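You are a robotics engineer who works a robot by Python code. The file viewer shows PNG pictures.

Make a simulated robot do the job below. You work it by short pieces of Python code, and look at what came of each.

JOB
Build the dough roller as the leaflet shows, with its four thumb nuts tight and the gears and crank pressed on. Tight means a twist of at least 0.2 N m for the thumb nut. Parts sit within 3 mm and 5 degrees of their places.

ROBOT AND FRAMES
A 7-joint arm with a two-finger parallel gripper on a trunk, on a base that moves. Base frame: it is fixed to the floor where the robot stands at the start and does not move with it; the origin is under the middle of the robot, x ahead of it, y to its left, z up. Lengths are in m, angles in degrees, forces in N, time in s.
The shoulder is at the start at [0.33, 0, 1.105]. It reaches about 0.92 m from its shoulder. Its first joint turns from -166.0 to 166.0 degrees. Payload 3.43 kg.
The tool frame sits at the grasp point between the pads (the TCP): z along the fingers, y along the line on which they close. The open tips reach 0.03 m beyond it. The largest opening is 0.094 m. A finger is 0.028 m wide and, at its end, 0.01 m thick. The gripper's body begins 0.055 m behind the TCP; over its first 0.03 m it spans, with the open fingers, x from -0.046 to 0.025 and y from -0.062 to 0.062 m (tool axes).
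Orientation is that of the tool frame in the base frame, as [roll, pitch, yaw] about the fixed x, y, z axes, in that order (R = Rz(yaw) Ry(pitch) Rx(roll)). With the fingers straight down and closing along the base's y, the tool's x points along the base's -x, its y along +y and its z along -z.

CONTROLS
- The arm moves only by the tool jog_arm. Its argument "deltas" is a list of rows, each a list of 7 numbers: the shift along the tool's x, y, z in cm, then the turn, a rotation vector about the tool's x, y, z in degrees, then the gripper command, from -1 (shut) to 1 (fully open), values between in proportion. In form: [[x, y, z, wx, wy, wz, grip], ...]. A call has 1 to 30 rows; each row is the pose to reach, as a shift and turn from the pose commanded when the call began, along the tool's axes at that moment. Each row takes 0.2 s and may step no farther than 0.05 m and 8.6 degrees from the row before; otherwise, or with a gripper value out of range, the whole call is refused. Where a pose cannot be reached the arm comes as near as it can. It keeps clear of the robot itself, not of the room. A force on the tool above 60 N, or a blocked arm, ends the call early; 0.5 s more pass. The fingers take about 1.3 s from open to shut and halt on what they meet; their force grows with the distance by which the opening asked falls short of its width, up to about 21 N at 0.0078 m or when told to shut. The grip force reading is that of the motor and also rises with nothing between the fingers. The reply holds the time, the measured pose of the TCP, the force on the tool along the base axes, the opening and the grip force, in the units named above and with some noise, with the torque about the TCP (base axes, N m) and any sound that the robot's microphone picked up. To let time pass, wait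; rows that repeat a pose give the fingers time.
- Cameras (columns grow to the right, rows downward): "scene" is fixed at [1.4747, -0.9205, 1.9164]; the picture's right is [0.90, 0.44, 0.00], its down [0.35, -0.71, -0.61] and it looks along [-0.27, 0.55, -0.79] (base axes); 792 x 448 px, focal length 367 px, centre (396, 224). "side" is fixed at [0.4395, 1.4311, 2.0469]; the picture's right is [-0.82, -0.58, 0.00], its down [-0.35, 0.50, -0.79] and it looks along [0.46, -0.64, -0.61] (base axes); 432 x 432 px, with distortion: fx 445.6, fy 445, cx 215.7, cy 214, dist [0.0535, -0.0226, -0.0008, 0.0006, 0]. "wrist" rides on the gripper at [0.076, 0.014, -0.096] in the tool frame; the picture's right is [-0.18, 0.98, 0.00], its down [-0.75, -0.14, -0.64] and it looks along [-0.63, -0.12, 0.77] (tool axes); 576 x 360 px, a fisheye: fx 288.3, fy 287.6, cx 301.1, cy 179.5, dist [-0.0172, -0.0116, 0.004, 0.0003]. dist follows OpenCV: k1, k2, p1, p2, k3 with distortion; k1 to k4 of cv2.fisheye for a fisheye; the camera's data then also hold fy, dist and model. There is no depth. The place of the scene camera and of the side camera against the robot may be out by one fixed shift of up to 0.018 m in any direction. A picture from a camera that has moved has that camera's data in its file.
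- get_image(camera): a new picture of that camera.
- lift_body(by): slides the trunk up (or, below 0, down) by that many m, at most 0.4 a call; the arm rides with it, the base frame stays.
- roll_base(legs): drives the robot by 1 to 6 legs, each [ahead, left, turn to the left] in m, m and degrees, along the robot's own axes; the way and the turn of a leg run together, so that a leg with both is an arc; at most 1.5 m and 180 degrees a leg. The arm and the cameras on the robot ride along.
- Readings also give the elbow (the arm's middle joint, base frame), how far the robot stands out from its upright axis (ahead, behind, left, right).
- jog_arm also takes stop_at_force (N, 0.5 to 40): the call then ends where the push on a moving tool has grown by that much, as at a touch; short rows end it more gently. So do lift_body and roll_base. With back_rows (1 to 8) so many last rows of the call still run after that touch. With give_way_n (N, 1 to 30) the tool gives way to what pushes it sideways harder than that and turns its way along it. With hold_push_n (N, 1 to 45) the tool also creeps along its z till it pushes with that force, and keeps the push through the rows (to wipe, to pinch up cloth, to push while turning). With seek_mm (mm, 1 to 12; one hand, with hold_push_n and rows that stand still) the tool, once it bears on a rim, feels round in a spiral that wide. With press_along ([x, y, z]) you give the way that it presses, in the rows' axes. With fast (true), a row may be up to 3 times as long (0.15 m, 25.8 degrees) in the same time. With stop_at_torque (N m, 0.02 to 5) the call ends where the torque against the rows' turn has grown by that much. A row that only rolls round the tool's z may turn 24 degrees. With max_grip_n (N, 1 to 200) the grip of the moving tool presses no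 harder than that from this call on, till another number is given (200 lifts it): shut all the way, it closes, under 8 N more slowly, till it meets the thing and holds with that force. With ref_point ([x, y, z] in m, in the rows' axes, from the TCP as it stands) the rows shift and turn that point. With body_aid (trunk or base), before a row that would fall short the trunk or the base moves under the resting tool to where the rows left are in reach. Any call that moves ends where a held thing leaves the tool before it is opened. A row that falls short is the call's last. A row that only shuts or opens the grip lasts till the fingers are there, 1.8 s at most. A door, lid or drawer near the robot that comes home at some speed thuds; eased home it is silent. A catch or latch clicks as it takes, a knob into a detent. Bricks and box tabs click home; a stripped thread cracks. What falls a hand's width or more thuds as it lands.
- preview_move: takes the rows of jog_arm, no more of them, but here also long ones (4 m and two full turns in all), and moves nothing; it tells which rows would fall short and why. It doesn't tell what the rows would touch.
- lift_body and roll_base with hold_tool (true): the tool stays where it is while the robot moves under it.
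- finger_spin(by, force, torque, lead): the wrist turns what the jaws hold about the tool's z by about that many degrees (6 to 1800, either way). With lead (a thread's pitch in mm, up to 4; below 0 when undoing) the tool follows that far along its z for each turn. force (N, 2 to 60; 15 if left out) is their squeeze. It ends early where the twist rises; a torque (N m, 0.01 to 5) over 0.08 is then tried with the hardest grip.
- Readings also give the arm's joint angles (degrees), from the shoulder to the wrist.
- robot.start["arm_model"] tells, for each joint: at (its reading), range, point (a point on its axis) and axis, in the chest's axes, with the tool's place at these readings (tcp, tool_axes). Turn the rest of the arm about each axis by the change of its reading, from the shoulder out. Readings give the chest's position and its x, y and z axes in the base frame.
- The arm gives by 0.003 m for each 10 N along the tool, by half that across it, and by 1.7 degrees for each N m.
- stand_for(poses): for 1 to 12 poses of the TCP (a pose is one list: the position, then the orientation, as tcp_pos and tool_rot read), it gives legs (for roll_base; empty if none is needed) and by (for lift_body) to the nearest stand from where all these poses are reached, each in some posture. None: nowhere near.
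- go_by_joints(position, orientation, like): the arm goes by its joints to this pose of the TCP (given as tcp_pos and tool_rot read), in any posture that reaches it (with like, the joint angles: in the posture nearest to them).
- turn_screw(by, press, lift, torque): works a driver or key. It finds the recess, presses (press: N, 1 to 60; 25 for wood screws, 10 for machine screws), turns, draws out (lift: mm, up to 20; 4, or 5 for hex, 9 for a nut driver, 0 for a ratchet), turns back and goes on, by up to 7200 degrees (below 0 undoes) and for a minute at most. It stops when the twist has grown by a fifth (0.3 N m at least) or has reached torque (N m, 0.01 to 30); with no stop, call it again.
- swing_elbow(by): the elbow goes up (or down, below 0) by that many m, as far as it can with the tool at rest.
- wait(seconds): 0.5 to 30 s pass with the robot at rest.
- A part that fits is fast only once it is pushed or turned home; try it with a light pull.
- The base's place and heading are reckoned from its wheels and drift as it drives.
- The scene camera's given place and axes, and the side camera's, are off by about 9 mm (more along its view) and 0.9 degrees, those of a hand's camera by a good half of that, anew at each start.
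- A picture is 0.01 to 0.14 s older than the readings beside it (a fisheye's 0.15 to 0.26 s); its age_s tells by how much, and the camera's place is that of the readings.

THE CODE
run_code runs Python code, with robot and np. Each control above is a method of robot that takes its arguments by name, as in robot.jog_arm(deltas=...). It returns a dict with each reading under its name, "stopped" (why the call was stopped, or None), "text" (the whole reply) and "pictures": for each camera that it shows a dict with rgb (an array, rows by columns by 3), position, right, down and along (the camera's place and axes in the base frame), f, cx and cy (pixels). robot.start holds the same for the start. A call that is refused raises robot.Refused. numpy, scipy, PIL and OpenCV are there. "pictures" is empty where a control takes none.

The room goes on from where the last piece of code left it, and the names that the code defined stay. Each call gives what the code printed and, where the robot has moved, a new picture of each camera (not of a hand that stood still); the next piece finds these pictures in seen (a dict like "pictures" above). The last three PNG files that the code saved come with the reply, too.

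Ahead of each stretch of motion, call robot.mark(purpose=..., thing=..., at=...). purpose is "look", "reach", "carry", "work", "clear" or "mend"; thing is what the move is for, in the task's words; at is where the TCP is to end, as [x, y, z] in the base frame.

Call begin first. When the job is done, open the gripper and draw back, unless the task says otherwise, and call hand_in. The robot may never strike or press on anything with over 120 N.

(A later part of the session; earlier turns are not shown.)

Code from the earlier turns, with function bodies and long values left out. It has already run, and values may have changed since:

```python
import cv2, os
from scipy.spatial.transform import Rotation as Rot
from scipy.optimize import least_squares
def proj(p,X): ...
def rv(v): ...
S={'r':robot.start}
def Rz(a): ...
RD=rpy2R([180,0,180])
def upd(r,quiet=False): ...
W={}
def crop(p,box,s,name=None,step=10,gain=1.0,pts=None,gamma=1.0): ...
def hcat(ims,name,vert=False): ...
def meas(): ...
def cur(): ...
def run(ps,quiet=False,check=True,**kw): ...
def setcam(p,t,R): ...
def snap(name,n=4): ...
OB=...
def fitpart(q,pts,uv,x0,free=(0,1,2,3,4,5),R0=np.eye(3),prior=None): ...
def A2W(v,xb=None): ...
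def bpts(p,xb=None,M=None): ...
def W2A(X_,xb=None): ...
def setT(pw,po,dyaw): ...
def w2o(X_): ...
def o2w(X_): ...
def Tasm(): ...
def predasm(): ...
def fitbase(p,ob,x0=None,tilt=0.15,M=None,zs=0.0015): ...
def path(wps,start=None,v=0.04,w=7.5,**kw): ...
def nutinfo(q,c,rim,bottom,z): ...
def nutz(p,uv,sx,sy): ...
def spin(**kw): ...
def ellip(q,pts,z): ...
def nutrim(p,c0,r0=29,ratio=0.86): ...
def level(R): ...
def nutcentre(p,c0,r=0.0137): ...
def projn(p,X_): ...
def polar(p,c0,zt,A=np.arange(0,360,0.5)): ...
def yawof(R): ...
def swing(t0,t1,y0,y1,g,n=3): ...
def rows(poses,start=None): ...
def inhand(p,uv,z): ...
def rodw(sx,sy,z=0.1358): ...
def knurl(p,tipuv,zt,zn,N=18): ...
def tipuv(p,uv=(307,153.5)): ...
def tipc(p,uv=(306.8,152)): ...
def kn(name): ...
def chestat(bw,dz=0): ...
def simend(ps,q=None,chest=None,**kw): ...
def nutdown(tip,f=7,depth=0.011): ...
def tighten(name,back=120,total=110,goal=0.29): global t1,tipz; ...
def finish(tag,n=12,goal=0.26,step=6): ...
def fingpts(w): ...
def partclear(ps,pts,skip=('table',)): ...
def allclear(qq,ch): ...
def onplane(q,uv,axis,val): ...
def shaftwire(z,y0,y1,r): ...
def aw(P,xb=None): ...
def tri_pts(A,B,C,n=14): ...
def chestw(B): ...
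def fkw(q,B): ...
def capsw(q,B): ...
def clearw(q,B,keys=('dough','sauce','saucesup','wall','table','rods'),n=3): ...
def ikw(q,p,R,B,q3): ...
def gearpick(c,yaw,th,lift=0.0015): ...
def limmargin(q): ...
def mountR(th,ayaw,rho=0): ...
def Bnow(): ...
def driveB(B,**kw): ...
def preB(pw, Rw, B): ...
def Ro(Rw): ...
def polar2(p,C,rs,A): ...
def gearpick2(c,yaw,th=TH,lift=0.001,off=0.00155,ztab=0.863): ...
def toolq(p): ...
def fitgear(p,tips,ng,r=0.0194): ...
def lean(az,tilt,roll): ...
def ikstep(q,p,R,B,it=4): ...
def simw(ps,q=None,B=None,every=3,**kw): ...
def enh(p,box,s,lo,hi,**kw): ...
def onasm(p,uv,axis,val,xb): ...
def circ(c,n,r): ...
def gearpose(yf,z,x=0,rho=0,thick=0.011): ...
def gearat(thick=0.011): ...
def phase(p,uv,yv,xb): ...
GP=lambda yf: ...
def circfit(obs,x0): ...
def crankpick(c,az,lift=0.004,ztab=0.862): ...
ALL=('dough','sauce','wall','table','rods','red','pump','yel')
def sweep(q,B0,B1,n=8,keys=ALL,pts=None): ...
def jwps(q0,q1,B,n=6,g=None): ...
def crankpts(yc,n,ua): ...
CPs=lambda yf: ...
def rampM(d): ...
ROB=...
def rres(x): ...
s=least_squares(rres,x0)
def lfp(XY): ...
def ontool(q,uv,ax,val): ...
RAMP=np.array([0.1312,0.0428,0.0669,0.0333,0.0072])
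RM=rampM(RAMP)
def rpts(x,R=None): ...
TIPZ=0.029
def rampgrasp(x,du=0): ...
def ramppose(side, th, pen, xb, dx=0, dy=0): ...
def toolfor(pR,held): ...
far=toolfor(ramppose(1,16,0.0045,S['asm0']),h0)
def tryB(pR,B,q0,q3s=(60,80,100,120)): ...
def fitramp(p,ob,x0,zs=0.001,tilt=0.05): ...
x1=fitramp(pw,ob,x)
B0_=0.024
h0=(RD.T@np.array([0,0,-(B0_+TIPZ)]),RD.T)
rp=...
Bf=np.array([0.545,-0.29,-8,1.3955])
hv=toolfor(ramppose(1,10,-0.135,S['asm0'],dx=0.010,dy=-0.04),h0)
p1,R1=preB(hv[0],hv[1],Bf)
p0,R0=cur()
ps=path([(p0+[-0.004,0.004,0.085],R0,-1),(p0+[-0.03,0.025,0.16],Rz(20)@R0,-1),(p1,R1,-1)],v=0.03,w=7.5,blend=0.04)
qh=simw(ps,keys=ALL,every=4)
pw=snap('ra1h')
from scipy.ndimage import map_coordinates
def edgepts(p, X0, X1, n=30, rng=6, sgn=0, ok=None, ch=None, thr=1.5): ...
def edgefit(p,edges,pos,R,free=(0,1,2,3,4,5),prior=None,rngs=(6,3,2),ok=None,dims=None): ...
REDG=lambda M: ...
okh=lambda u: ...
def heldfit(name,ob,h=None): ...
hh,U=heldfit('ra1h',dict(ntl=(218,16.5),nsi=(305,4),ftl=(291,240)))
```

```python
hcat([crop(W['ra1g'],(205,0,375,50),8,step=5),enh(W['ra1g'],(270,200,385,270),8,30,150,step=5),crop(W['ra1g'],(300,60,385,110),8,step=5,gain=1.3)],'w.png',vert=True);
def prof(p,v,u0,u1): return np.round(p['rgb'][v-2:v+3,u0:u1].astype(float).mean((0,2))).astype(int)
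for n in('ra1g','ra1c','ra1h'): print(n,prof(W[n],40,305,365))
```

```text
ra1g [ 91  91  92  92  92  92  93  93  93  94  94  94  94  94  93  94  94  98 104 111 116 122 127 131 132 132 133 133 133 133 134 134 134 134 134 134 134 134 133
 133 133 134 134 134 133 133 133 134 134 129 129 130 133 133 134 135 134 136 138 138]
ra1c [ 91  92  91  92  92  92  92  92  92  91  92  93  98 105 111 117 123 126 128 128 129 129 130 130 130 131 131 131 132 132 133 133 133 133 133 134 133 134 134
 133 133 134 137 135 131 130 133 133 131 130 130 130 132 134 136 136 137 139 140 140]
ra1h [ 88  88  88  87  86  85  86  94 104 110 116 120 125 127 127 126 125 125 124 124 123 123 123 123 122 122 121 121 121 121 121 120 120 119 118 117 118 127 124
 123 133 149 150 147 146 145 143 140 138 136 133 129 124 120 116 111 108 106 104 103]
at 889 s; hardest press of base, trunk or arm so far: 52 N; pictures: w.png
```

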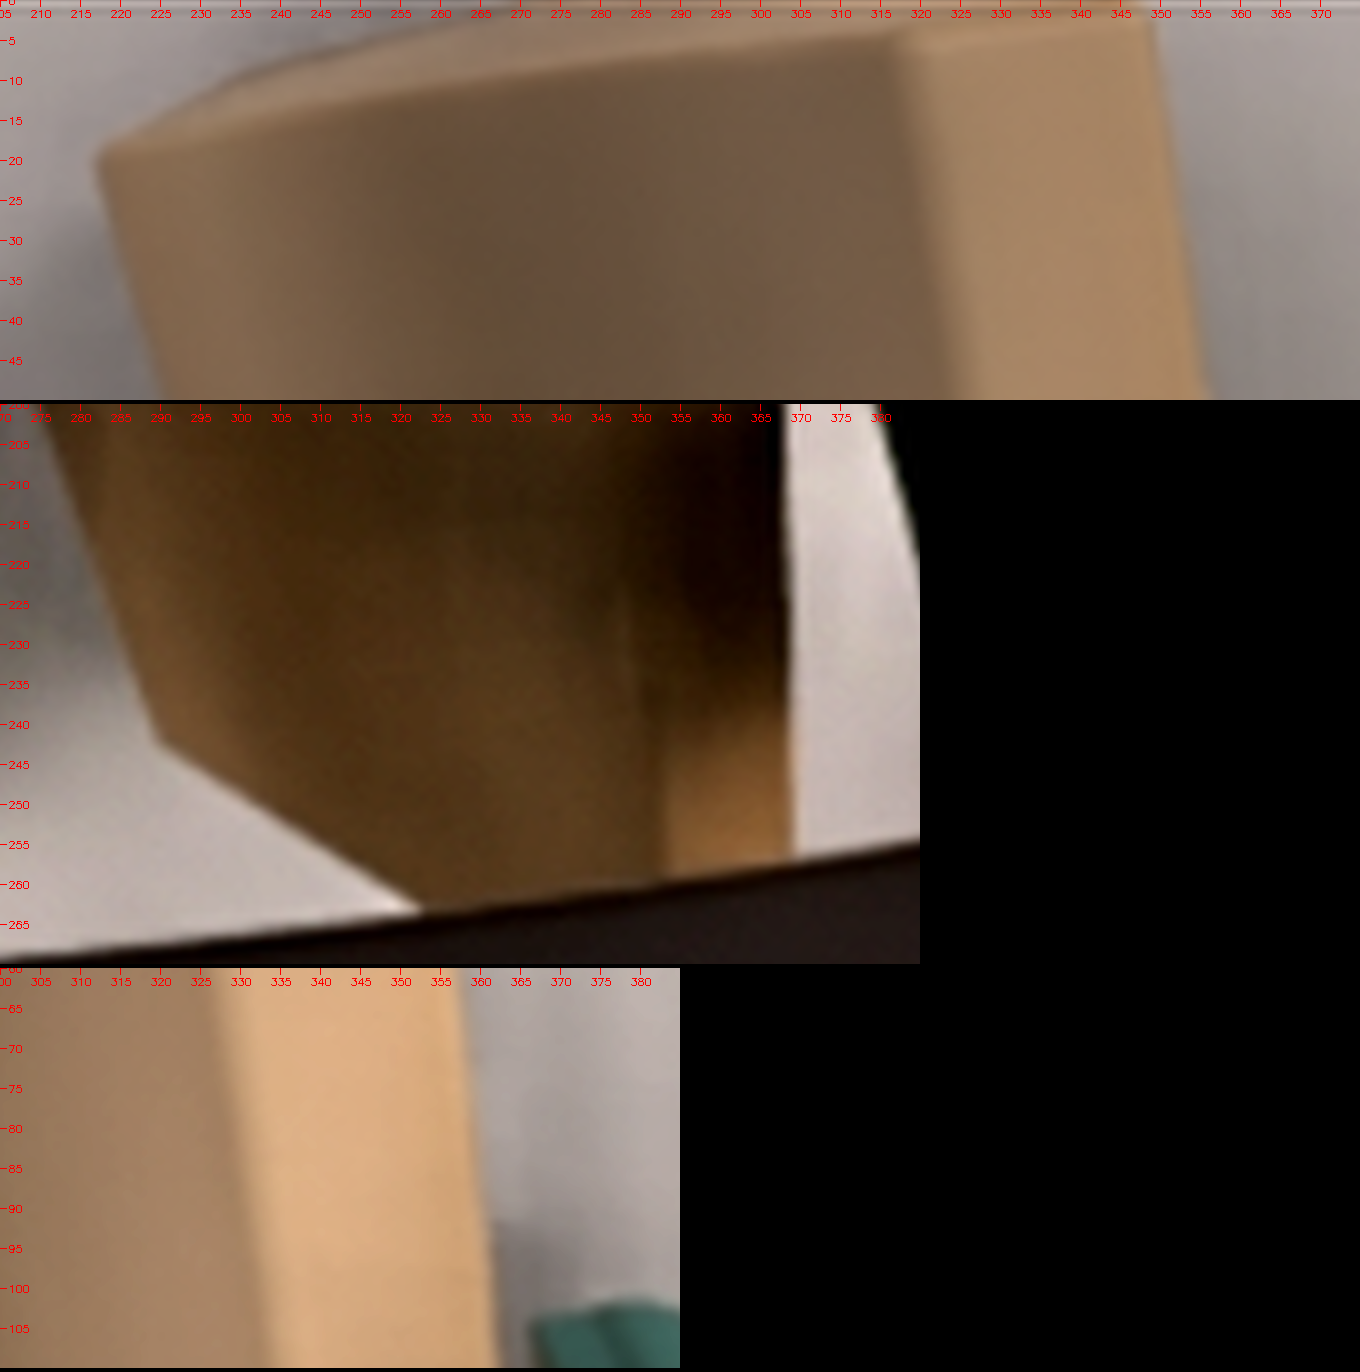

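```python
ROB2=[r for r in ROB]+[('ra1g',1,dict(ntl=(216.3,18.7),nsi=(317.7,3.8),nth=(349.3,1.3),nbl=(234,9.3),ftl=(289.3,242.3)))]
LN=[('nsi','fsi',[(323.5,40),(333,100),(353,255)]),('nth','fth',[(354.8,40),(361.5,100),(368.6,220),(369.3,255)]),('ftl','fsi',[(322,263)])]
def linres(p,A_,B_,uvs):
    c=proj(p,A_+(B_-A_)*np.linspace(-.05,1.05,200)[:,None]); out=[]
    for u in uvs:
        i=min(np.argmin(np.linalg.norm(c-u,axis=1)),198); d=c[i+1]-c[i]; d/=np.linalg.norm(d); e=u-c[i]; out.append(-e[0]*d[1]+e[1]*d[0])
    return out
def rres2(x):
    M=rampM(x[:5]); r=[]
    for i,(n,k,ob) in enumerate(ROB2):
        px,py,yw,dz=x[5+4*i:9+4*i]; Wp=lambda v: np.array(v)@Rz(yw*100).T+[px,py,0.862+dz]
        r+=list((proj(W[n],Wp([M[k_] for k_ in ob]))-np.array(list(ob.values()))).ravel())+[dz/0.003]
        if n=='ra1g':
            for a,b,uvs in LN: r+=linres(W[n],Wp(M[a]),Wp(M[b]),np.array(uvs))
    r.append((x[-1]-x[-5])/0.001)
    return np.array(r)
x0=list(RAMP)
for i,(n,k,ob) in enumerate(ROB2): x0+=(list(s.x[5+3*i:8+3*i]) if i<6 else [x1[0],x1[1],x1[3]/100])+[0]
s2=least_squares(rres2,x0); print(s2.x[:5].round(4),np.std(s2.fun)); print(s2.x[5:].reshape(-1,4)*[1,1,100,1000]); print(s2.fun[-35:].round(1))
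print(np.sqrt(np.diag(np.linalg.inv(s2.jac.T@s2.jac)))[:5]*0.4*1000)
hcat([enh(pw,(290,0,370,60),10,80,190,step=5),enh(pw,(330,60,370,120),10,60,190,step=5),enh(pw,(335,200,375,260),10,20,190,step=5)],'w.png');
```

```text
[0.1312 0.0436 0.0668 0.0331 0.0079] 0.3635728150029658
[[ 1.3143  0.9766 -1.4532  0.7622]
 [ 1.3654  0.9282 -4.1877  0.7975]
 [ 1.2722  0.2464  0.9212 -0.605 ]
 [ 1.3494  0.9419 -3.198  -0.3587]
 [ 1.3798  0.9169 -5.2774 -0.6999]
 [ 1.2869  0.2239 -0.4574  0.0094]
 [ 1.2905  0.189  -2.6973  0.3401]
 [ 1.29    0.1887 -2.8255  0.3989]]
[-0.4  0.  -0.2 -0.2 -0.1  0.   0.3  0.1  0.3  0.1 -0.4 -0.1  0.1  0.   0.1 -0.1  0.1 -0.1  0.8 -0.4 -0.8  0.2 -0.2  0.6  0.2  0.1  0.5  0.7 -0.8 -0.2 -0.1
 -0.  -0.1 -0.1  0.1]
[0.2689 0.1569 0.261  0.278  0.0833]
at 889 s; hardest press of base, trunk or arm so far: 52 N; pictures: w.png
```

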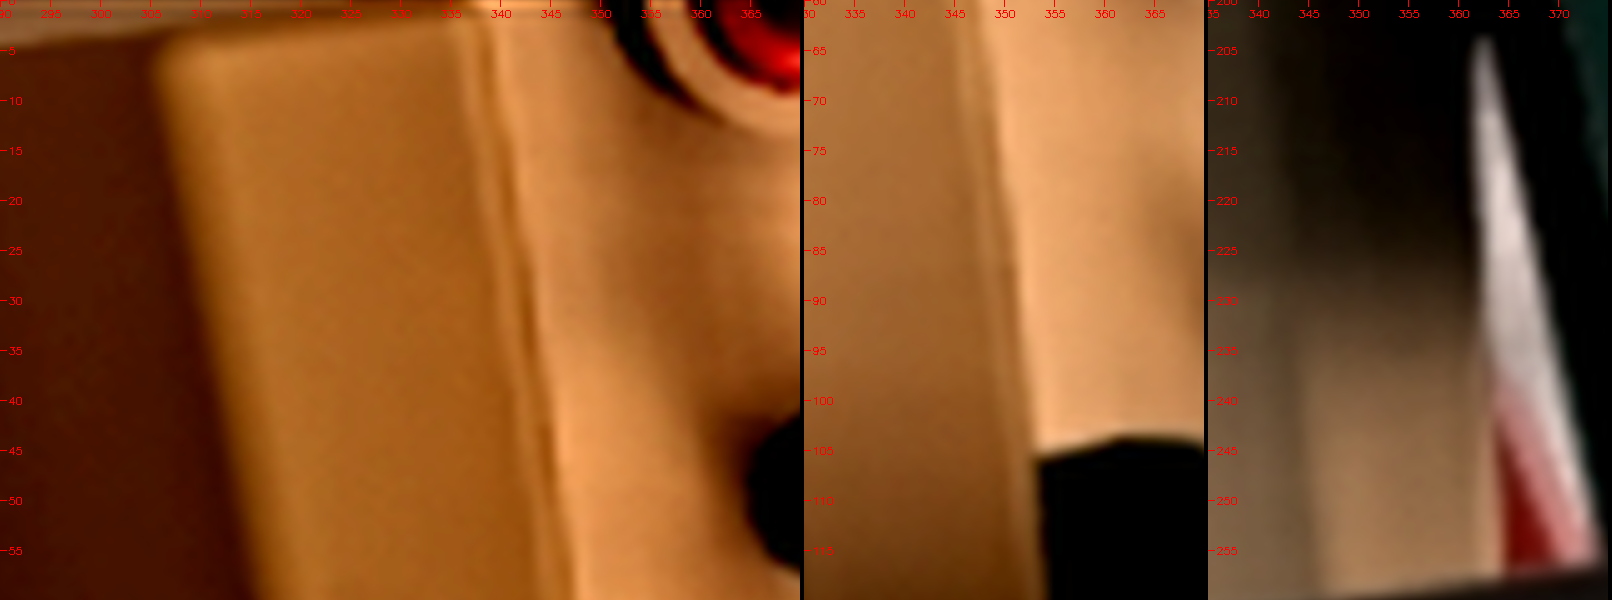

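```python
RAMP=s2.x[:5].copy(); RM=rampM(RAMP); HOLEV=RAMP[1]/2-0.0078
def heldfit2(name,ob,ln,h=None,zs=0.002):
    q=toolq(W[name]); h=h or h0
    def f(x):
        R=rv(np.radians(x[3:]))@h[1]; Wp=lambda v: np.array(v)@R.T+h[0]+x[:3]
        r=list((proj(q,Wp([RM[k] for k in ob]))-np.array(list(ob.values()))).ravel())
        for a,b,uvs in ln: r+=linres(q,Wp(RM[a]),Wp(RM[b]),np.array(uvs))
        return np.r_[r,x[2]/zs*0.4,x[4]/2*0.4,x[5]/1*0.4]
    s=least_squares(f,np.zeros(6),x_scale=[1e-3]*3+[1]*3); x=s.x; R=rv(np.radians(x[3:]))@h[1]; pos=h[0]+x[:3]
    print(name,'pos',(pos*1000).round(1),'rot',np.degrees(Rot.from_matrix(R@RD).as_rotvec()).round(2),'hole',((pos+R@[0,HOLEV,0])*1000).round(1),'res',s.fun.round(1))
    print('   sd',(np.sqrt(np.diag(np.linalg.inv(s.jac.T@s.jac)))*0.4*[1000,1000,1000,1,1,1]).round(2))
    return pos,R
hg=heldfit2('ra1g',ROB2[-1][2],LN)
hh=heldfit2('ra1h',dict(ntl=(218.2,16.3),nsi=(306,4.2),nth=(338,1.8),ftl=(291,240.3)),[('nsi','fsi',[(313,40),(324,100),(346.5,255)]),('nth','fth',[(343.7,40),(351.2,100),(363,255)]),('ftl','fsi',[(322.5,263)]),('nbh','fbh',[(345.4,40),(352.6,100)])],zs=0.003)
for k in(0.014,-0.014): print((ontool(toolq(pw),(251,123.5),0,k)*1000).round(1),(ontool(toolq(pw),(353.3,105.5),0,k)*1000).round(1))
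```

```text
ra1g pos [ 0.5 -0.3 53. ] rot [0.07 0.03 0.12] hole [ 0.5 13.7 53. ] res [-0.2  0.1 -0.1  0.8 -0.4 -0.7  0.  -0.2  0.5  0.1  0.6  0.7 -0.7 -0.2 -0.1 -0.  -0.1 -0.  -0.   0.   0. ]
   sd [0.16 0.19 0.27 0.18 0.13 0.06]
ra1h pos [ 1.3  4.6 51.8] rot [-6.6   0.27  0.03] hole [ 1.3 18.5 50.2] res [ 1.1 -0.4 -0.6  1.1  0.3 -0.9  0.8 -1.1 -0.7 -0.9 -0.4  0.8  1.1  0.8 -1.3 -1.  -0.4 -0.2  0.1  0. ]
   sd [0.19 0.12 0.25 0.11 0.14 0.06]
[ 14.  -23.7  29.2] [14.  24.2 29.6]
[-14.  -39.7  84.5] [-14.   30.8  85.1]
at 889 s; hardest press of base, trunk or arm so far: 52 N; pictures: none, as the robot has not moved
```

```python
upd(robot.wait(seconds=2))
pw2=snap('ra1h2')
for n in('ra1h','ra1h2'): print(n,prof(W[n],40,305,350)); print(prof(W[n],40,218,232))
```

```text
t=891.2 tcp [1.2394 0.2507 1.0787] rot [169.9, 0.2, -93.3] F [-0.5, 0.5, -2.7] T [-0.02, 0.02, 0.02] w 0.0441 gf 18.9 | stop: None
   >> mean force: [-0.06, -0.19, -2.25]
   >> hardest press of base, trunk or arm so far: 52 N
   >> stops so far: 2
ra1h [ 88  88  88  87  86  85  86  94 104 110 116 120 125 127 127 126 125 125 124 124 123 123 123 123 122 122 121 121 121 121 121 120 120 119 118 117 118 127 124
 123 133 149 150 147 146]
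[136 136 136 137 137 136 126 101  86  83  85  85  86  87]
ra1h2 [ 90  90  89  89  88  87  88  97 106 112 117 121 126 128 128 127 126 126 126 125 125 125 125 125 124 124 123 123 123 122 122 122 122 121 120 119 120 129 127
 127 136 149 149 147 146]
[137 137 137 137 138 137 127 103  86  84  85  86  87  88]
at 891 s; hardest press of base, trunk or arm so far: 52 N; pictures: scene, wrist, side
```

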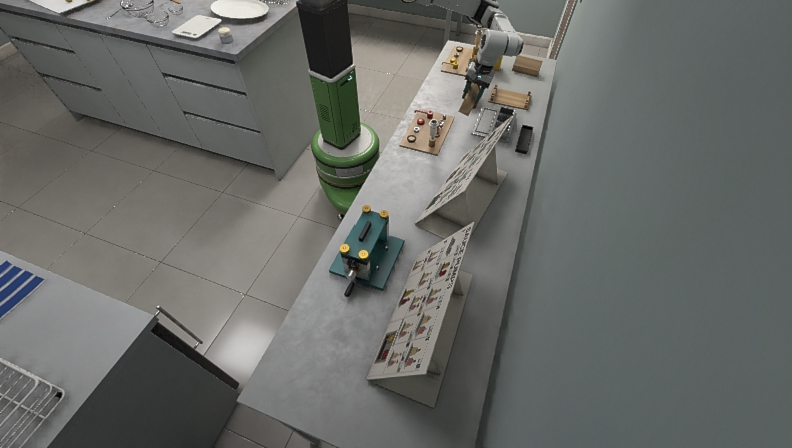

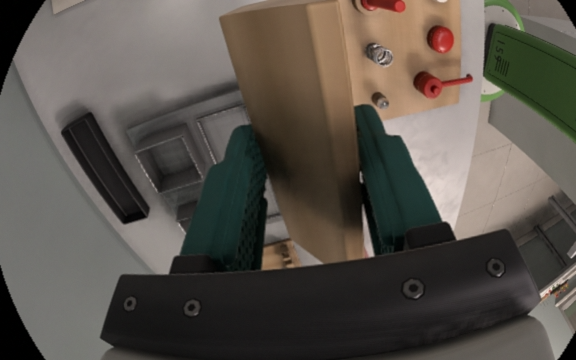

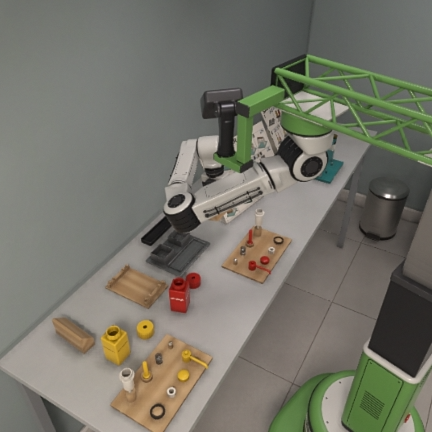

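```python
S['held']=hh
rp=np.array([[u,v,z] for u in np.linspace(-.066,.066,9) for v,z in((-.022,0),(.022,0),(0,0),(-.022,.033),(.022,.067),(.022,.033))])@hh[1].T+hh[0]
sweep(np.array(S['r']['joint angles']),Bnow(),Bf,pts=rp,n=10)
t_,R_=cur(); print((t_+rp@R_.T)[:,2].min())
```

```text
[ 0.54  0.46 -8.  ] [1.194 0.363 1.079] (0.053, 'upper', 'bracket') (0.086, 'pump')
[ 0.54  0.38 -8.  ] [1.194 0.288 1.079] (0.053, 'upper', 'bracket') (0.069, 'pump')
[ 0.54  0.31 -8.  ] [1.194 0.214 1.079] (0.053, 'upper', 'bracket') (0.063, 'pump')
[ 0.54  0.23 -8.  ] [1.195 0.139 1.079] (0.053, 'upper', 'bracket') (0.068, 'pump')
[ 0.54  0.16 -8.  ] [1.195 0.064 1.079] (0.053, 'upper', 'bracket') (0.075, 'dough')
[ 0.54  0.08 -8.  ] [ 1.196 -0.011  1.079] (0.053, 'upper', 'bracket') (0.07, 'dough')
[ 0.54  0.01 -8.  ] [ 1.196 -0.086  1.079] (0.053, 'upper', 'bracket') (0.064, 'dough')
[ 0.54 -0.07 -8.  ] [ 1.197 -0.161  1.079] (0.053, 'upper', 'bracket') (0.062, 'rods')
[ 0.54 -0.14 -8.  ] [ 1.197 -0.236  1.079] (0.053, 'upper', 'bracket') (0.036, 'rods')
[ 0.54 -0.22 -8.  ] [ 1.197 -0.311  1.079] (0.053, 'upper', 'bracket') (0.03, 'rods')
[ 0.55 -0.29 -8.  ] [ 1.198 -0.386  1.079] (0.053, 'upper', 'bracket') (0.026, 'rods')
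1.0223306406325845
at 891 s; hardest press of base, trunk or arm so far: 52 N; pictures: none, as the robot has not moved
```

```python
driveB(Bf); predasm()
pw=snap('a83'); b=bpts(pw); crop(pw,(130,0,480,280),4,'w.png',pts=list(b.values())); print(S['asm'])
```

```text
t=895.2 tcp [ 1.1299 -0.4825  1.0794] rot [169.9, 0.3, -94.0] F [0.3, -0.1, -1.7] T [-0.01, 0.0, 0.02] w 0.0441 gf 17.6 | stop: None
   >> hardest press of base, trunk or arm so far: 52 N
   >> stops so far: 2
base now [ 0.54  -0.275 -9.196  1.395]
[ 1.0533 -0.4486  0.8802  0.      0.     -3.3081]
at 895 s; hardest press of base, trunk or arm so far: 52 N; pictures: scene, wrist, side, w.png
```

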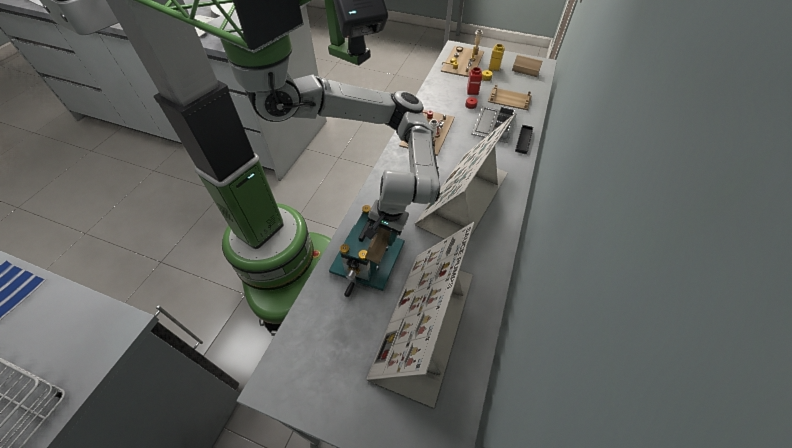

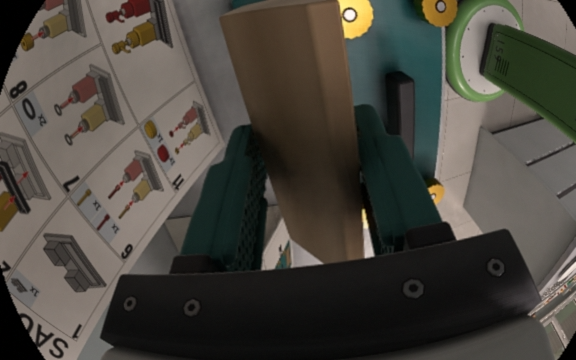

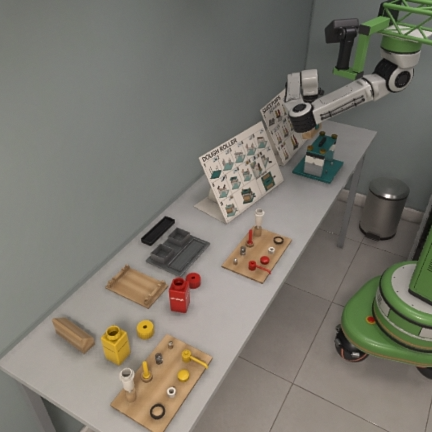

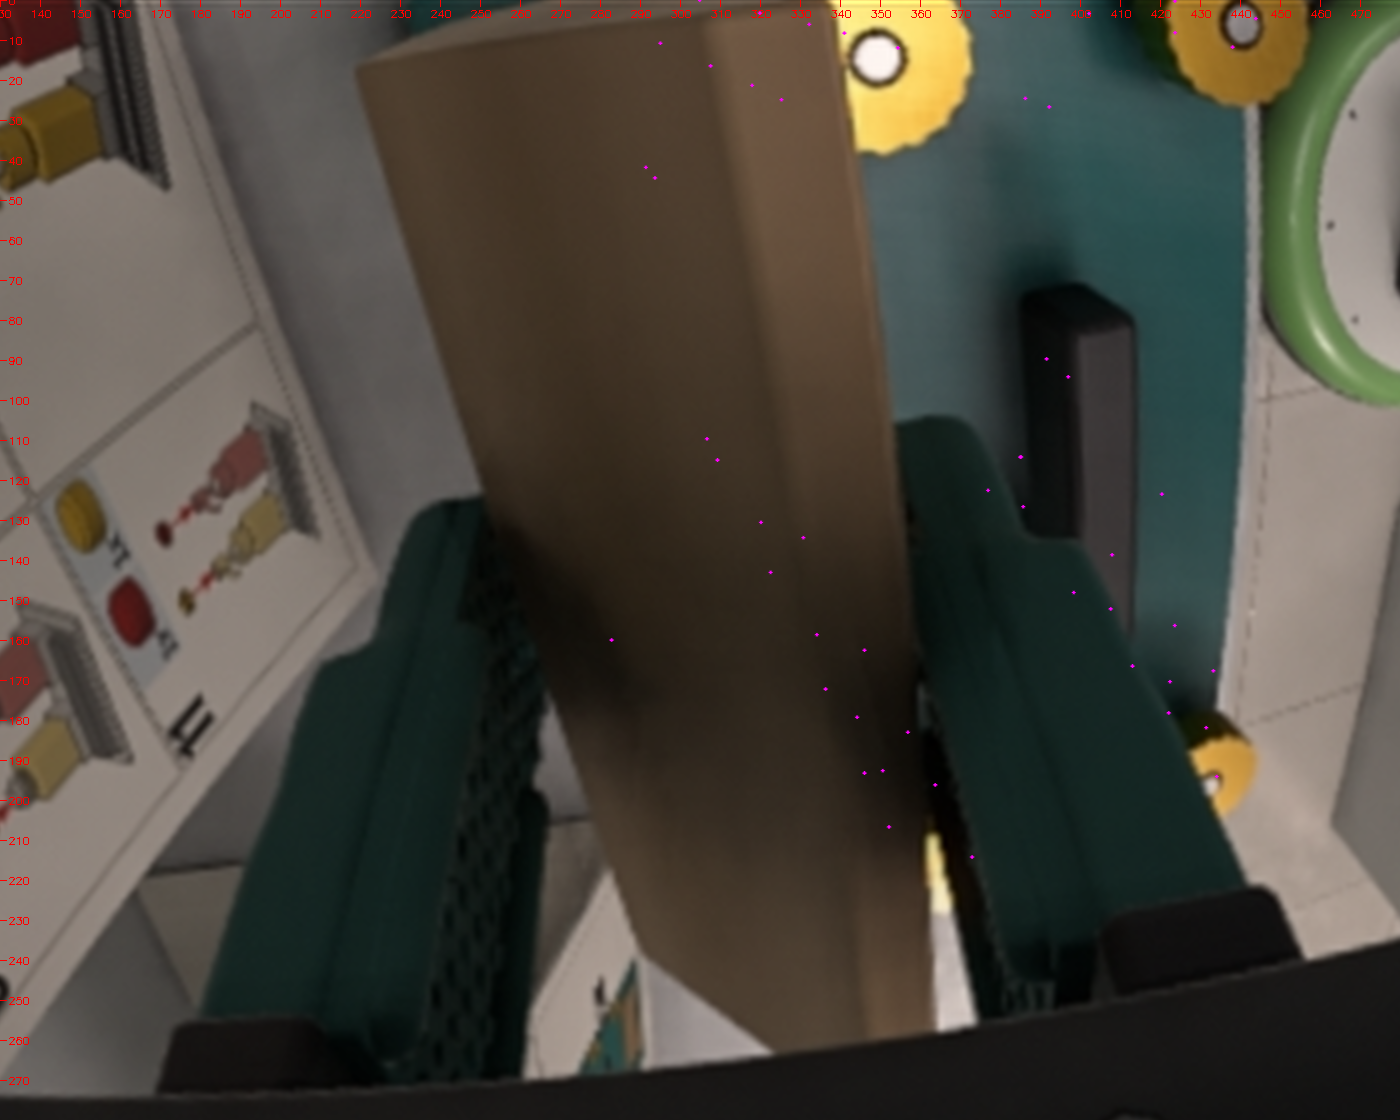

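```python
hcat([crop(pw,(335,0,365,28),14,step=5),enh(pw,(425,0,455,20),14,20,180,step=5),crop(pw,(420,180,450,210),14,step=5)],'w.png')
OB['a83']=dict(tipfr=(349.3,14.6),tipnr=(440.4,6.1),tipnl=(432.4,196.3))
xx,R=fitbase(pw,OB['a83']); S['asm']=xx; Tasm(); print(Bnow())
# hand and machine as point clouds, for clearances
def boxpts(x0,x1,y0,y1,z0,z1,d=0.002):
    g=[np.linspace(a,b,max(2,int((b-a)/d)+1)) for a,b in((x0,x1),(y0,y1),(z0,z1))]; G=np.stack(np.meshgrid(*g,indexing='ij'),-1)
    m=np.zeros(G.shape[:3],bool); m[[0,-1]]=1; m[:,[0,-1]]=1; m[:,:,[0,-1]]=1; return G[m]
def cylpts(x,y,r,z0,z1): return np.array([[x+rr*np.cos(a),y+rr*np.sin(a),z] for a in np.linspace(0,6.28,40) for z in np.linspace(z0,z1,6) for rr in(r,r/2)])
MACH=dict(plate=boxpts(-.042,.042,-.092,.092,.1125,.120,.001),handle=boxpts(-.007,.007,-.036,.036,.12,.138),blocks=np.vstack([boxpts(-.042,.042,.071,.089,0,.1125),boxpts(-.042,.042,-.089,-.071,0,.1125)]),
  nuts=np.vstack([cylpts(sx*.03,sy*.08,.0135,.12,.136) for sx in(-1,1) for sy in(-1,1)]),rollers=np.array([[.018*np.cos(a),y,z+.018*np.sin(a)] for a in np.linspace(0,6.28,40) for y in np.linspace(-.07,.07,30) for z in(.0595,.0935)]))
from scipy.spatial import cKDTree
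MK={k:cKDTree(v) for k,v in MACH.items()}
def handpts(w):
    f=lambda s:np.vstack([boxpts(-.014,.014,w/2,w/2+.0102,0,.029),boxpts(-.014,.014,w/2,w/2+.0152,-.043,0),boxpts(-.014,.014,w/2,w/2+.017,-.055,-.043)])*[1,s,1]
    return dict(fing=np.vstack([f(1),f(-1)]),body=np.vstack([boxpts(-.025,.025,-.0475,.0475,-.09,-.055),boxpts(-.046,0,-.03,.03,-.12,-.055)]),cam=boxpts(.025,.1,-.015,.04,-.135,-.085,.004))
def rampcloud(held):
    L,Wd,H,h,s_=RAMP; pr=[(-Wd/2,0),(Wd/2,0),(Wd/2,H),(Wd/2-s_,H),(-Wd/2,h),(-Wd/2,0)]
    c=np.vstack([np.linspace(a,b,20) for a,b in zip(pr,pr[1:])]); return np.array([[u,v,z] for u in np.linspace(-L/2,L/2,40) for v,z in c])@held[1].T+held[0]
def mclear(pose,w,held=None,n=3):
    hp=handpts(w)
    if held is not None: hp['ramp']=rampcloud(held)
    return sorted((round(float(MK[k].query(W2A(pose[0]+v@pose[1].T))[0].min())*1000,1),a,k) for a,v in hp.items() for k in MK)[:n]
for th in(17,18,19,20):
    pen=0.0141-0.036*np.sin(np.radians(th)); print(th,round(pen,4),mclear(toolfor(ramppose(1,th,pen,S['asm']),hh),0.044,hh))
```

```text
base [ 1.0562 -0.4477  0.8812  0.0712  0.0171 -2.9776] rms 0.10 max 0.14
[ 0.5382 -0.2735 -9.5269  1.3946]
17 0.0036 [(0.5, 'body', 'plate'), (6.0, 'ramp', 'blocks'), (7.8, 'fing', 'plate')]
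18 0.003 [(2.4, 'body', 'plate'), (6.0, 'ramp', 'blocks'), (9.4, 'fing', 'plate')]
19 0.0024 [(4.3, 'body', 'plate'), (6.0, 'ramp', 'blocks'), (11.0, 'fing', 'plate')]
20 0.0018 [(6.1, 'ramp', 'blocks'), (6.3, 'body', 'plate'), (12.5, 'fing', 'plate')]
at 895 s; hardest press of base, trunk or arm so far: 52 N; pictures: w.png
```

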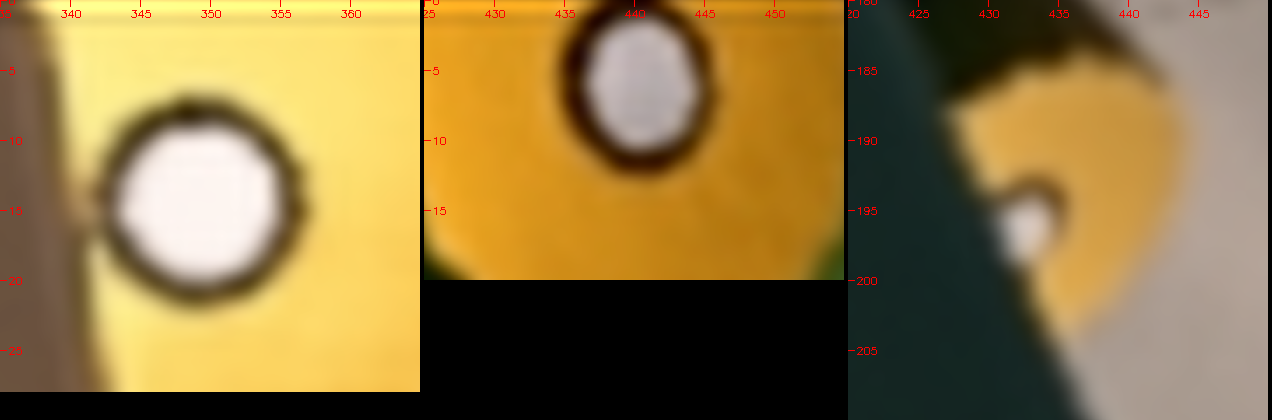

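```python
TH=18
RP=lambda pen,dx=0,dy=0,th=TH,side=1: (*toolfor(ramppose(side,th,pen,S['asm'],dx=dx,dy=dy),S['held']),-1)
ps=path([RP(-0.09,0.02,-0.015),RP(-0.022,0.022,0)],v=0.028,blend=0.03)
simw(ps,keys=ALL,every=2)
for p_ in ps: print(W2A(p_[0]).round(3),mclear(p_,0.044,hh,2))
q=dict(pw); setcam(q,*ps[-1][:2]); b=bpts(q); print({k:v.round() for k,v in b.items() if k[-2]=='f'})
```

```text
0 [ 1.194 -0.383  1.067] [ -62.   67.   95.  114.  -76.  -99. -157.] e0.000 (0.054, 'upper', 'bracket')
2 [ 1.209 -0.366  1.018] [ -64.   65.  100.  108.  -73.  -95. -151.] e0.000 (0.059, 'upper', 'bracket')
4 [ 1.211 -0.355  0.972] [ -66.   62.  104.  103.  -69.  -91. -147.] e0.000 (0.059, 'body', 'sauce')
5 [ 1.211 -0.353  0.963] [ -66.   61.  104.  102.  -68.  -90. -146.] e0.000 (0.054, 'body', 'sauce')
worst (0.054, 'body', 'sauce')
[ 0.082 -0.027  0.186] [(6.9, 'ramp', 'nuts'), (22.5, 'ramp', 'plate')]
[ 0.093 -0.019  0.162] [(14.3, 'ramp', 'nuts'), (15.6, 'ramp', 'plate')]
[ 0.099 -0.011  0.137] [(20.2, 'fing', 'plate'), (22.0, 'ramp', 'blocks')]
[ 0.101 -0.005  0.111] [(22.8, 'fing', 'plate'), (23.7, 'ramp', 'blocks')]
[ 0.102 -0.001  0.091] [(24.5, 'ramp', 'blocks'), (25.7, 'fing', 'plate')]
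[0.102 0.001 0.082] [(25.2, 'ramp', 'blocks'), (27.8, 'fing', 'plate')]
{'tipfl': array([477., 307.]), 'footfl': array([386., 166.]), 'pinfl': array([358., 132.]), 'corfl': array([316., 203.]), 'ptopfl': array([366., 142.]), 'h1fl': array([421., 216.]), 'tipfr': array([591., -25.]), 'footfr': array([369., -41.]), 'pinfr': array([345.,  23.]), 'corfr': array([256., -53.]), 'ptopfr': array([354.,  27.]), 'h1fr': array([426., -45.]), 'h2fl': array([444., 253.]), 'h2fr': array([482., -45.]), 'o3fl': array([440., 291.]), 'i3fl': array([446., 276.]), 'o2fl': array([427., 267.]), 'i2fl': array([431., 251.]), 'o1fl': array([405., 229.]), 'i1fl': array([407., 213.]), 'o0fl': array([373., 178.]), 'i0fl': array([373., 162.]), 'h3fl': array([459., 276.]), 'o3fr': array([497., -76.]), 'i3fr': array([503., -17.]), 'o2fr': array([454., -74.]), 'i2fr': array([460., -23.]), 'o1fr': array([400., -66.]), 'i1fr': array([406., -27.]), 'o0fr': array([348., -53.]), 'i0fr': array([353., -26.]), 'h3fr': array([525., -40.])}
at 895 s; hardest press of base, trunk or arm so far: 52 N; pictures: none, as the robot has not moved
```

```python
ps=path([RP(-0.115,0.024,-0.022),RP(-0.022,0.023,0)],v=0.028,blend=0.025)
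print([mclear(p_,0.044,hh,1)[0][0] for p_ in ps])
robot.mark(purpose='carry',thing='first ramp',at=[float(v) for v in RP(0.003)[0]])
run(ps)
pw=snap('a84'); b=bpts(pw); crop(pw,(200,0,520,280),4.5,'w.png',pts=list(b.values()),gamma=0.7);
```

```text
[12.6, 20.9, 26.3, 24.7, 24.9, 25.9, 26.1]
t=897.5 tcp [ 1.1576 -0.4524  0.9624] rot [168.4, 0.3, -93.1] F [-0.3, -1.4, -1.8] T [-0.01, -0.01, 0.01] w 0.0441 gf 17.9 | stop: None
   >> hardest press of base, trunk or arm so far: 52 N
   >> stops so far: 2
   meas-cmd mm [-0.8 -0.2  0.3] deg [-0.07  0.2  -0.11]
at 898 s; hardest press of base, trunk or arm so far: 52 N; pictures: scene, wrist, side, w.png
```

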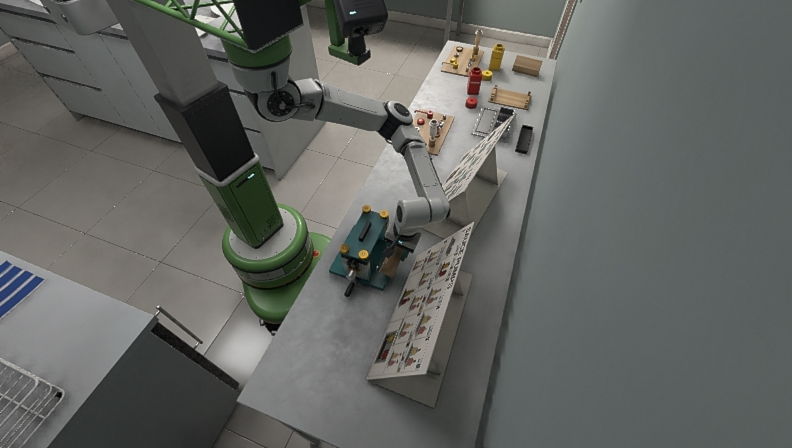

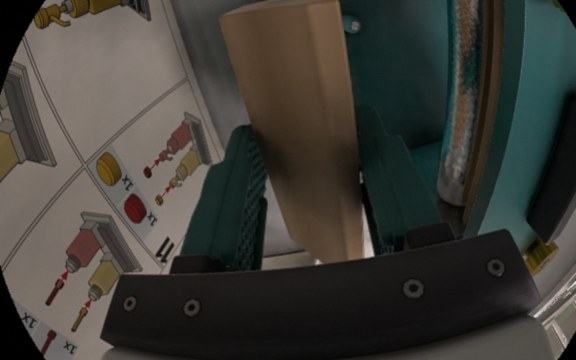

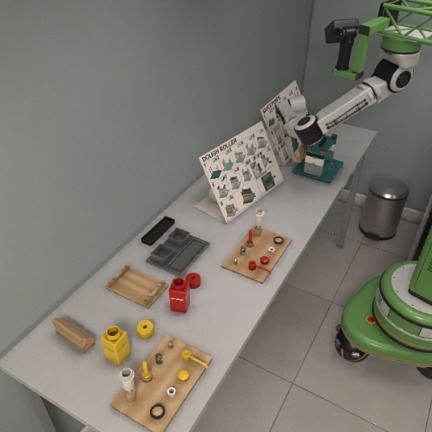

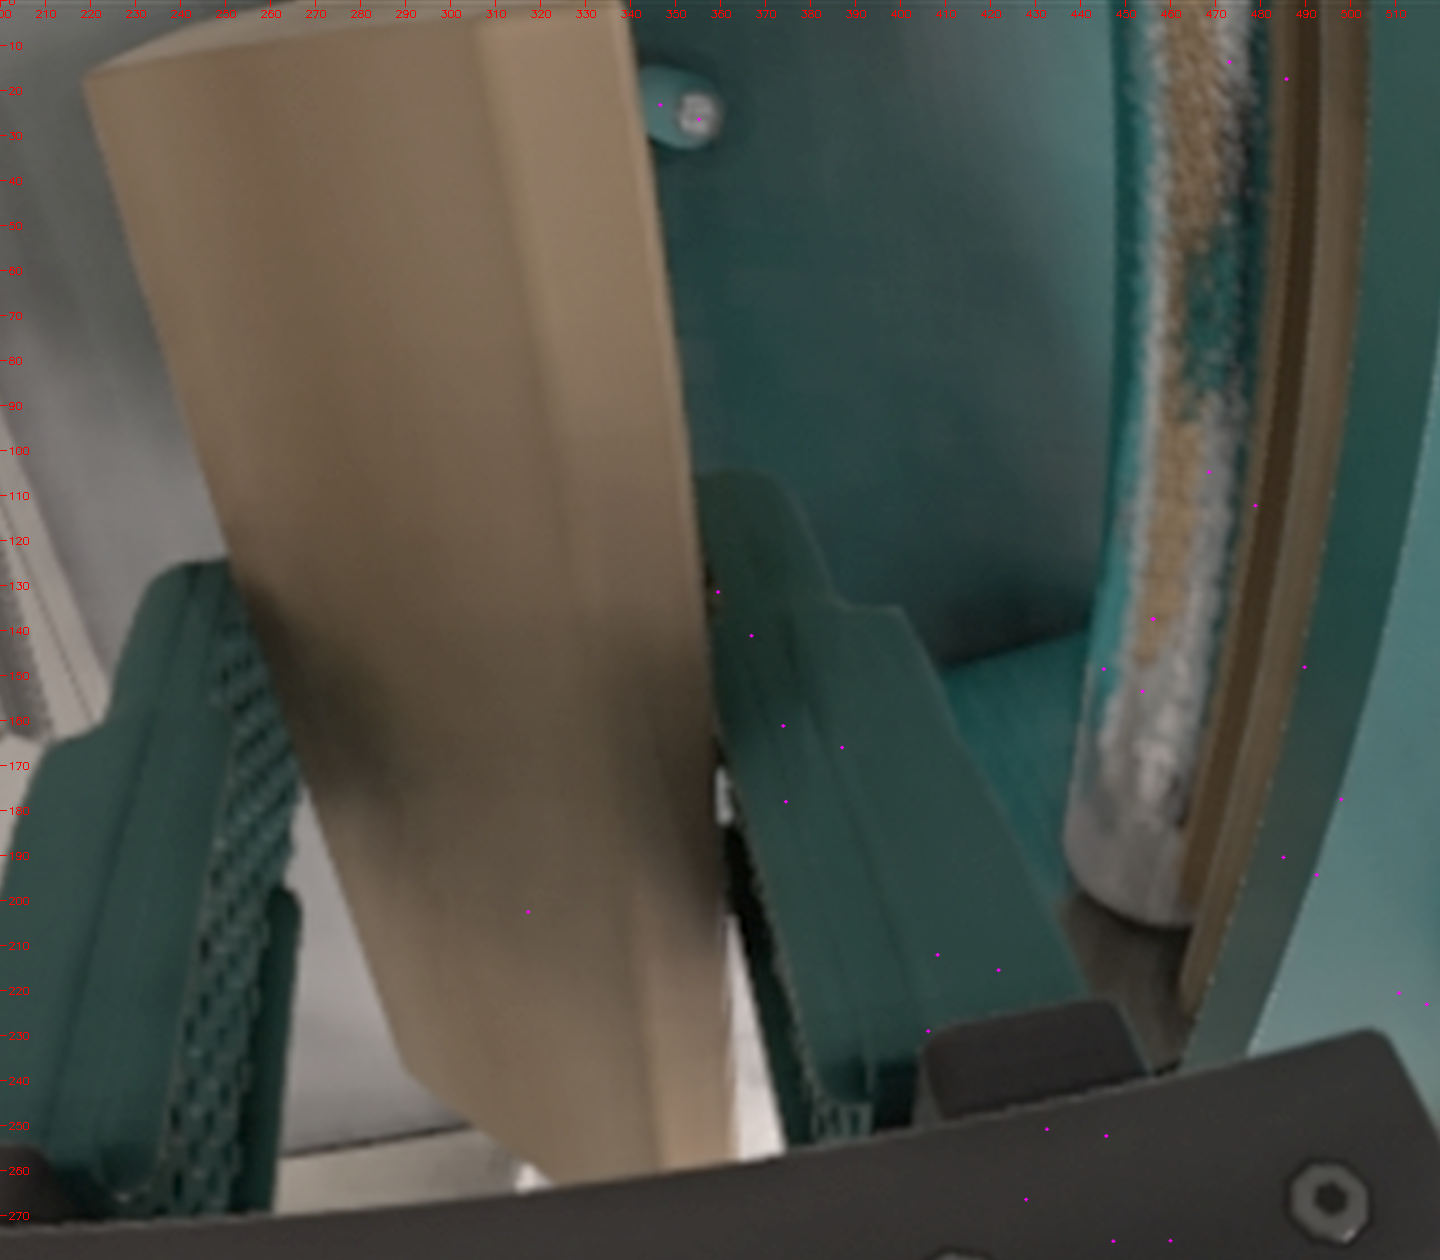

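```python
A_=np.array
RA=rv(np.radians(S['asm'][3:]))
for z in(0.1125,0.120):
    e=edgepts(pw,A2W([.042,-.05,z]),A2W([.042,.03,z]),n=9,rng=5); print(z,[(onasm(pw,u,2,z,S['asm'])[:2]*1000).round(1).tolist() for f,u in e])
print('pin',(onasm(pw,(354.7,25.6),2,0.0141,S['asm'])*1000).round(1))
print('block foot',[(onasm(pw,u,2,0,S['asm'])*1000).round(1) for u in[(411,148.3),(441,140)]])
print('pin dia',np.linalg.norm(onasm(pw,(352,15),2,0.006,S['asm'])-onasm(pw,(350,32.7),2,0.006,S['asm'])))
for n in('ra1h','a83','a84'): print(n,prof(W[n],40,308,350)); print(prof(W[n],40,218,232),np.round(W[n]['rgb'][5:16,250:255].astype(float).mean((1,2))))
crop(pw,(330,5,370,45),16,'w.png',step=5,gamma=0.7);
```

```text
0.1125 [[42.4, -47.6], [42.3, -38.3], [42.2, -28.9], [42.1, -19.4], [42.0, -10.0], [42.1, -0.7], [42.5, 8.5], [42.3, 18.0], [42.5, 27.2]]
0.12 [[42.4, -47.7], [42.3, -38.3], [42.3, -28.9], [42.2, -19.5], [42.2, -10.1], [42.1, -0.7], [42.2, 8.7], [42.2, 18.1]]
pin [ 52.3 -40.4  14.1]
block foot [array([ 7.4, 68.7,  0. ]), array([-23.8,  69. ,   0. ])]
pin dia 0.011237901386676609
ra1h [ 87  86  85  86  94 104 110 116 120 125 127 127 126 125 125 124 124 123 123 123 123 122 122 121 121 121 121 121 120 120 119 118 117 118 127 124 123 133 149
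 150 147 146]
[136 136 136 137 137 136 126 101  86  83  85  85  86  87] [119. 120. 117. 115. 109.  92.  78.  77.  77.  77.  76.]
a83 [62 61 60 62 66 70 74 78 80 84 85 85 85 85 84 84 85 84 84 84 84 84 83 83 83 82 82 81 81 81 81 80 80 82 90 89 91 90 86 84 87 95]
[91 91 91 92 92 92 87 73 60 57 58 59 59 60] [82. 82. 80. 77. 74. 62. 52. 52. 54. 54. 55.]
a84 [72 72 71 72 75 78 81 83 85 88 89 89 89 89 89 89 89 88 88 88 88 87 87 87 87 86 86 86 86 86 86 85 85 87 96 96 85 62 33 27 29 28]
[54 55 54 54 54 55 59 68 71 71 71 72 72 73] [88. 89. 87. 85. 82. 71. 64. 63. 64. 64. 64.]
at 898 s; hardest press of base, trunk or arm so far: 52 N; pictures: w.png
```

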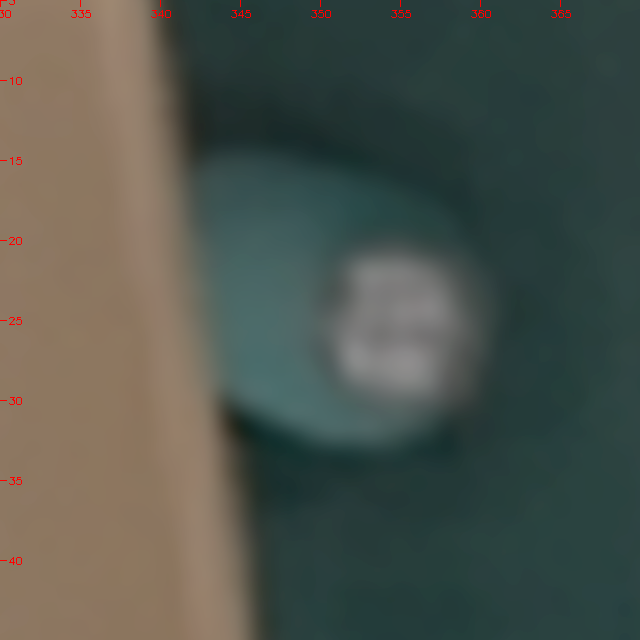

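```python
S['asm'][:3]+=RA@[0.0003,-0.0005,0]
ps=path([RP(-0.009,0.004,0),RP(-0.004,0,0)],v=0.012,blend=0.005); print([mclear(p_,0.044,hh,1)[0] for p_ in ps])
run(ps); m0=meas(); off=m0[0]-cur()[0]
ps=[RP(z) for z in np.arange(-0.003,0.0056,0.0007)]
r=run(ps,stop_at_force=2.5)
def rstate(side=1):
    t_,R_=meas(); h=S['held']; o=t_+R_@h[0]; Rr=R_@h[1]
    print('holes',[(W2A(o+Rr@[u,HOLEV,0])*1000).round(1) for u in(-.04,.04)],'outer edge',[(W2A(o+Rr@[u,-RAMP[1]/2,0])*1000).round(1) for u in(-.065,.065)])
rstate(); pw=snap('a85'); crop(pw,(200,0,520,280),4,'w.png',gamma=0.7);
```

```text
[(20.9, 'ramp', 'blocks'), (12.5, 'ramp', 'blocks'), (7.4, 'ramp', 'blocks'), (6.0, 'ramp', 'blocks')]
t=898.8 tcp [ 1.1357 -0.4505  0.9434] rot [168.4, 0.3, -93.1] F [-0.4, -0.1, -2.3] T [0.0, -0.01, -0.02] w 0.0441 gf 17.6 | stop: None
   >> hardest press of base, trunk or arm so far: 52 N
   >> stops so far: 2
   meas-cmd mm [-0.6  0.  -1.2] deg [-0.07  0.2  -0.11]
t=900.1 tcp [ 1.1349 -0.451   0.9422] rot [168.4, 0.3, -93.1] F [-0.2, -0.4, -2.2] T [-0.01, -0.07, -0.03] w 0.0441 gf 18.1 | stop: stopped in row 4: the force on the tool changed by as much as was asked; the commanded pose now lies on the row's line, as far along as the tool got
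   >> hardest press of base, trunk or arm so far: 52 N
   >> stops so far: 2
   >> stopped in row 4: the force on the tool changed by as much as was asked; the commanded pose now lies on the row's line, as far along as the tool got
   meas-cmd mm [-1.8 -0.8  7. ] deg [-0.07  0.18 -0.07]
   (resynced)
holes [array([ 50.1, -40.9,  15.8]), array([50.2, 39.1, 15.7])] outer edge [array([ 84. , -66. ,   4.7]), array([84.2, 64. ,  4.5])]
at 900 s; hardest press of base, trunk or arm so far: 52 N; pictures: scene, wrist, side, w.png
```

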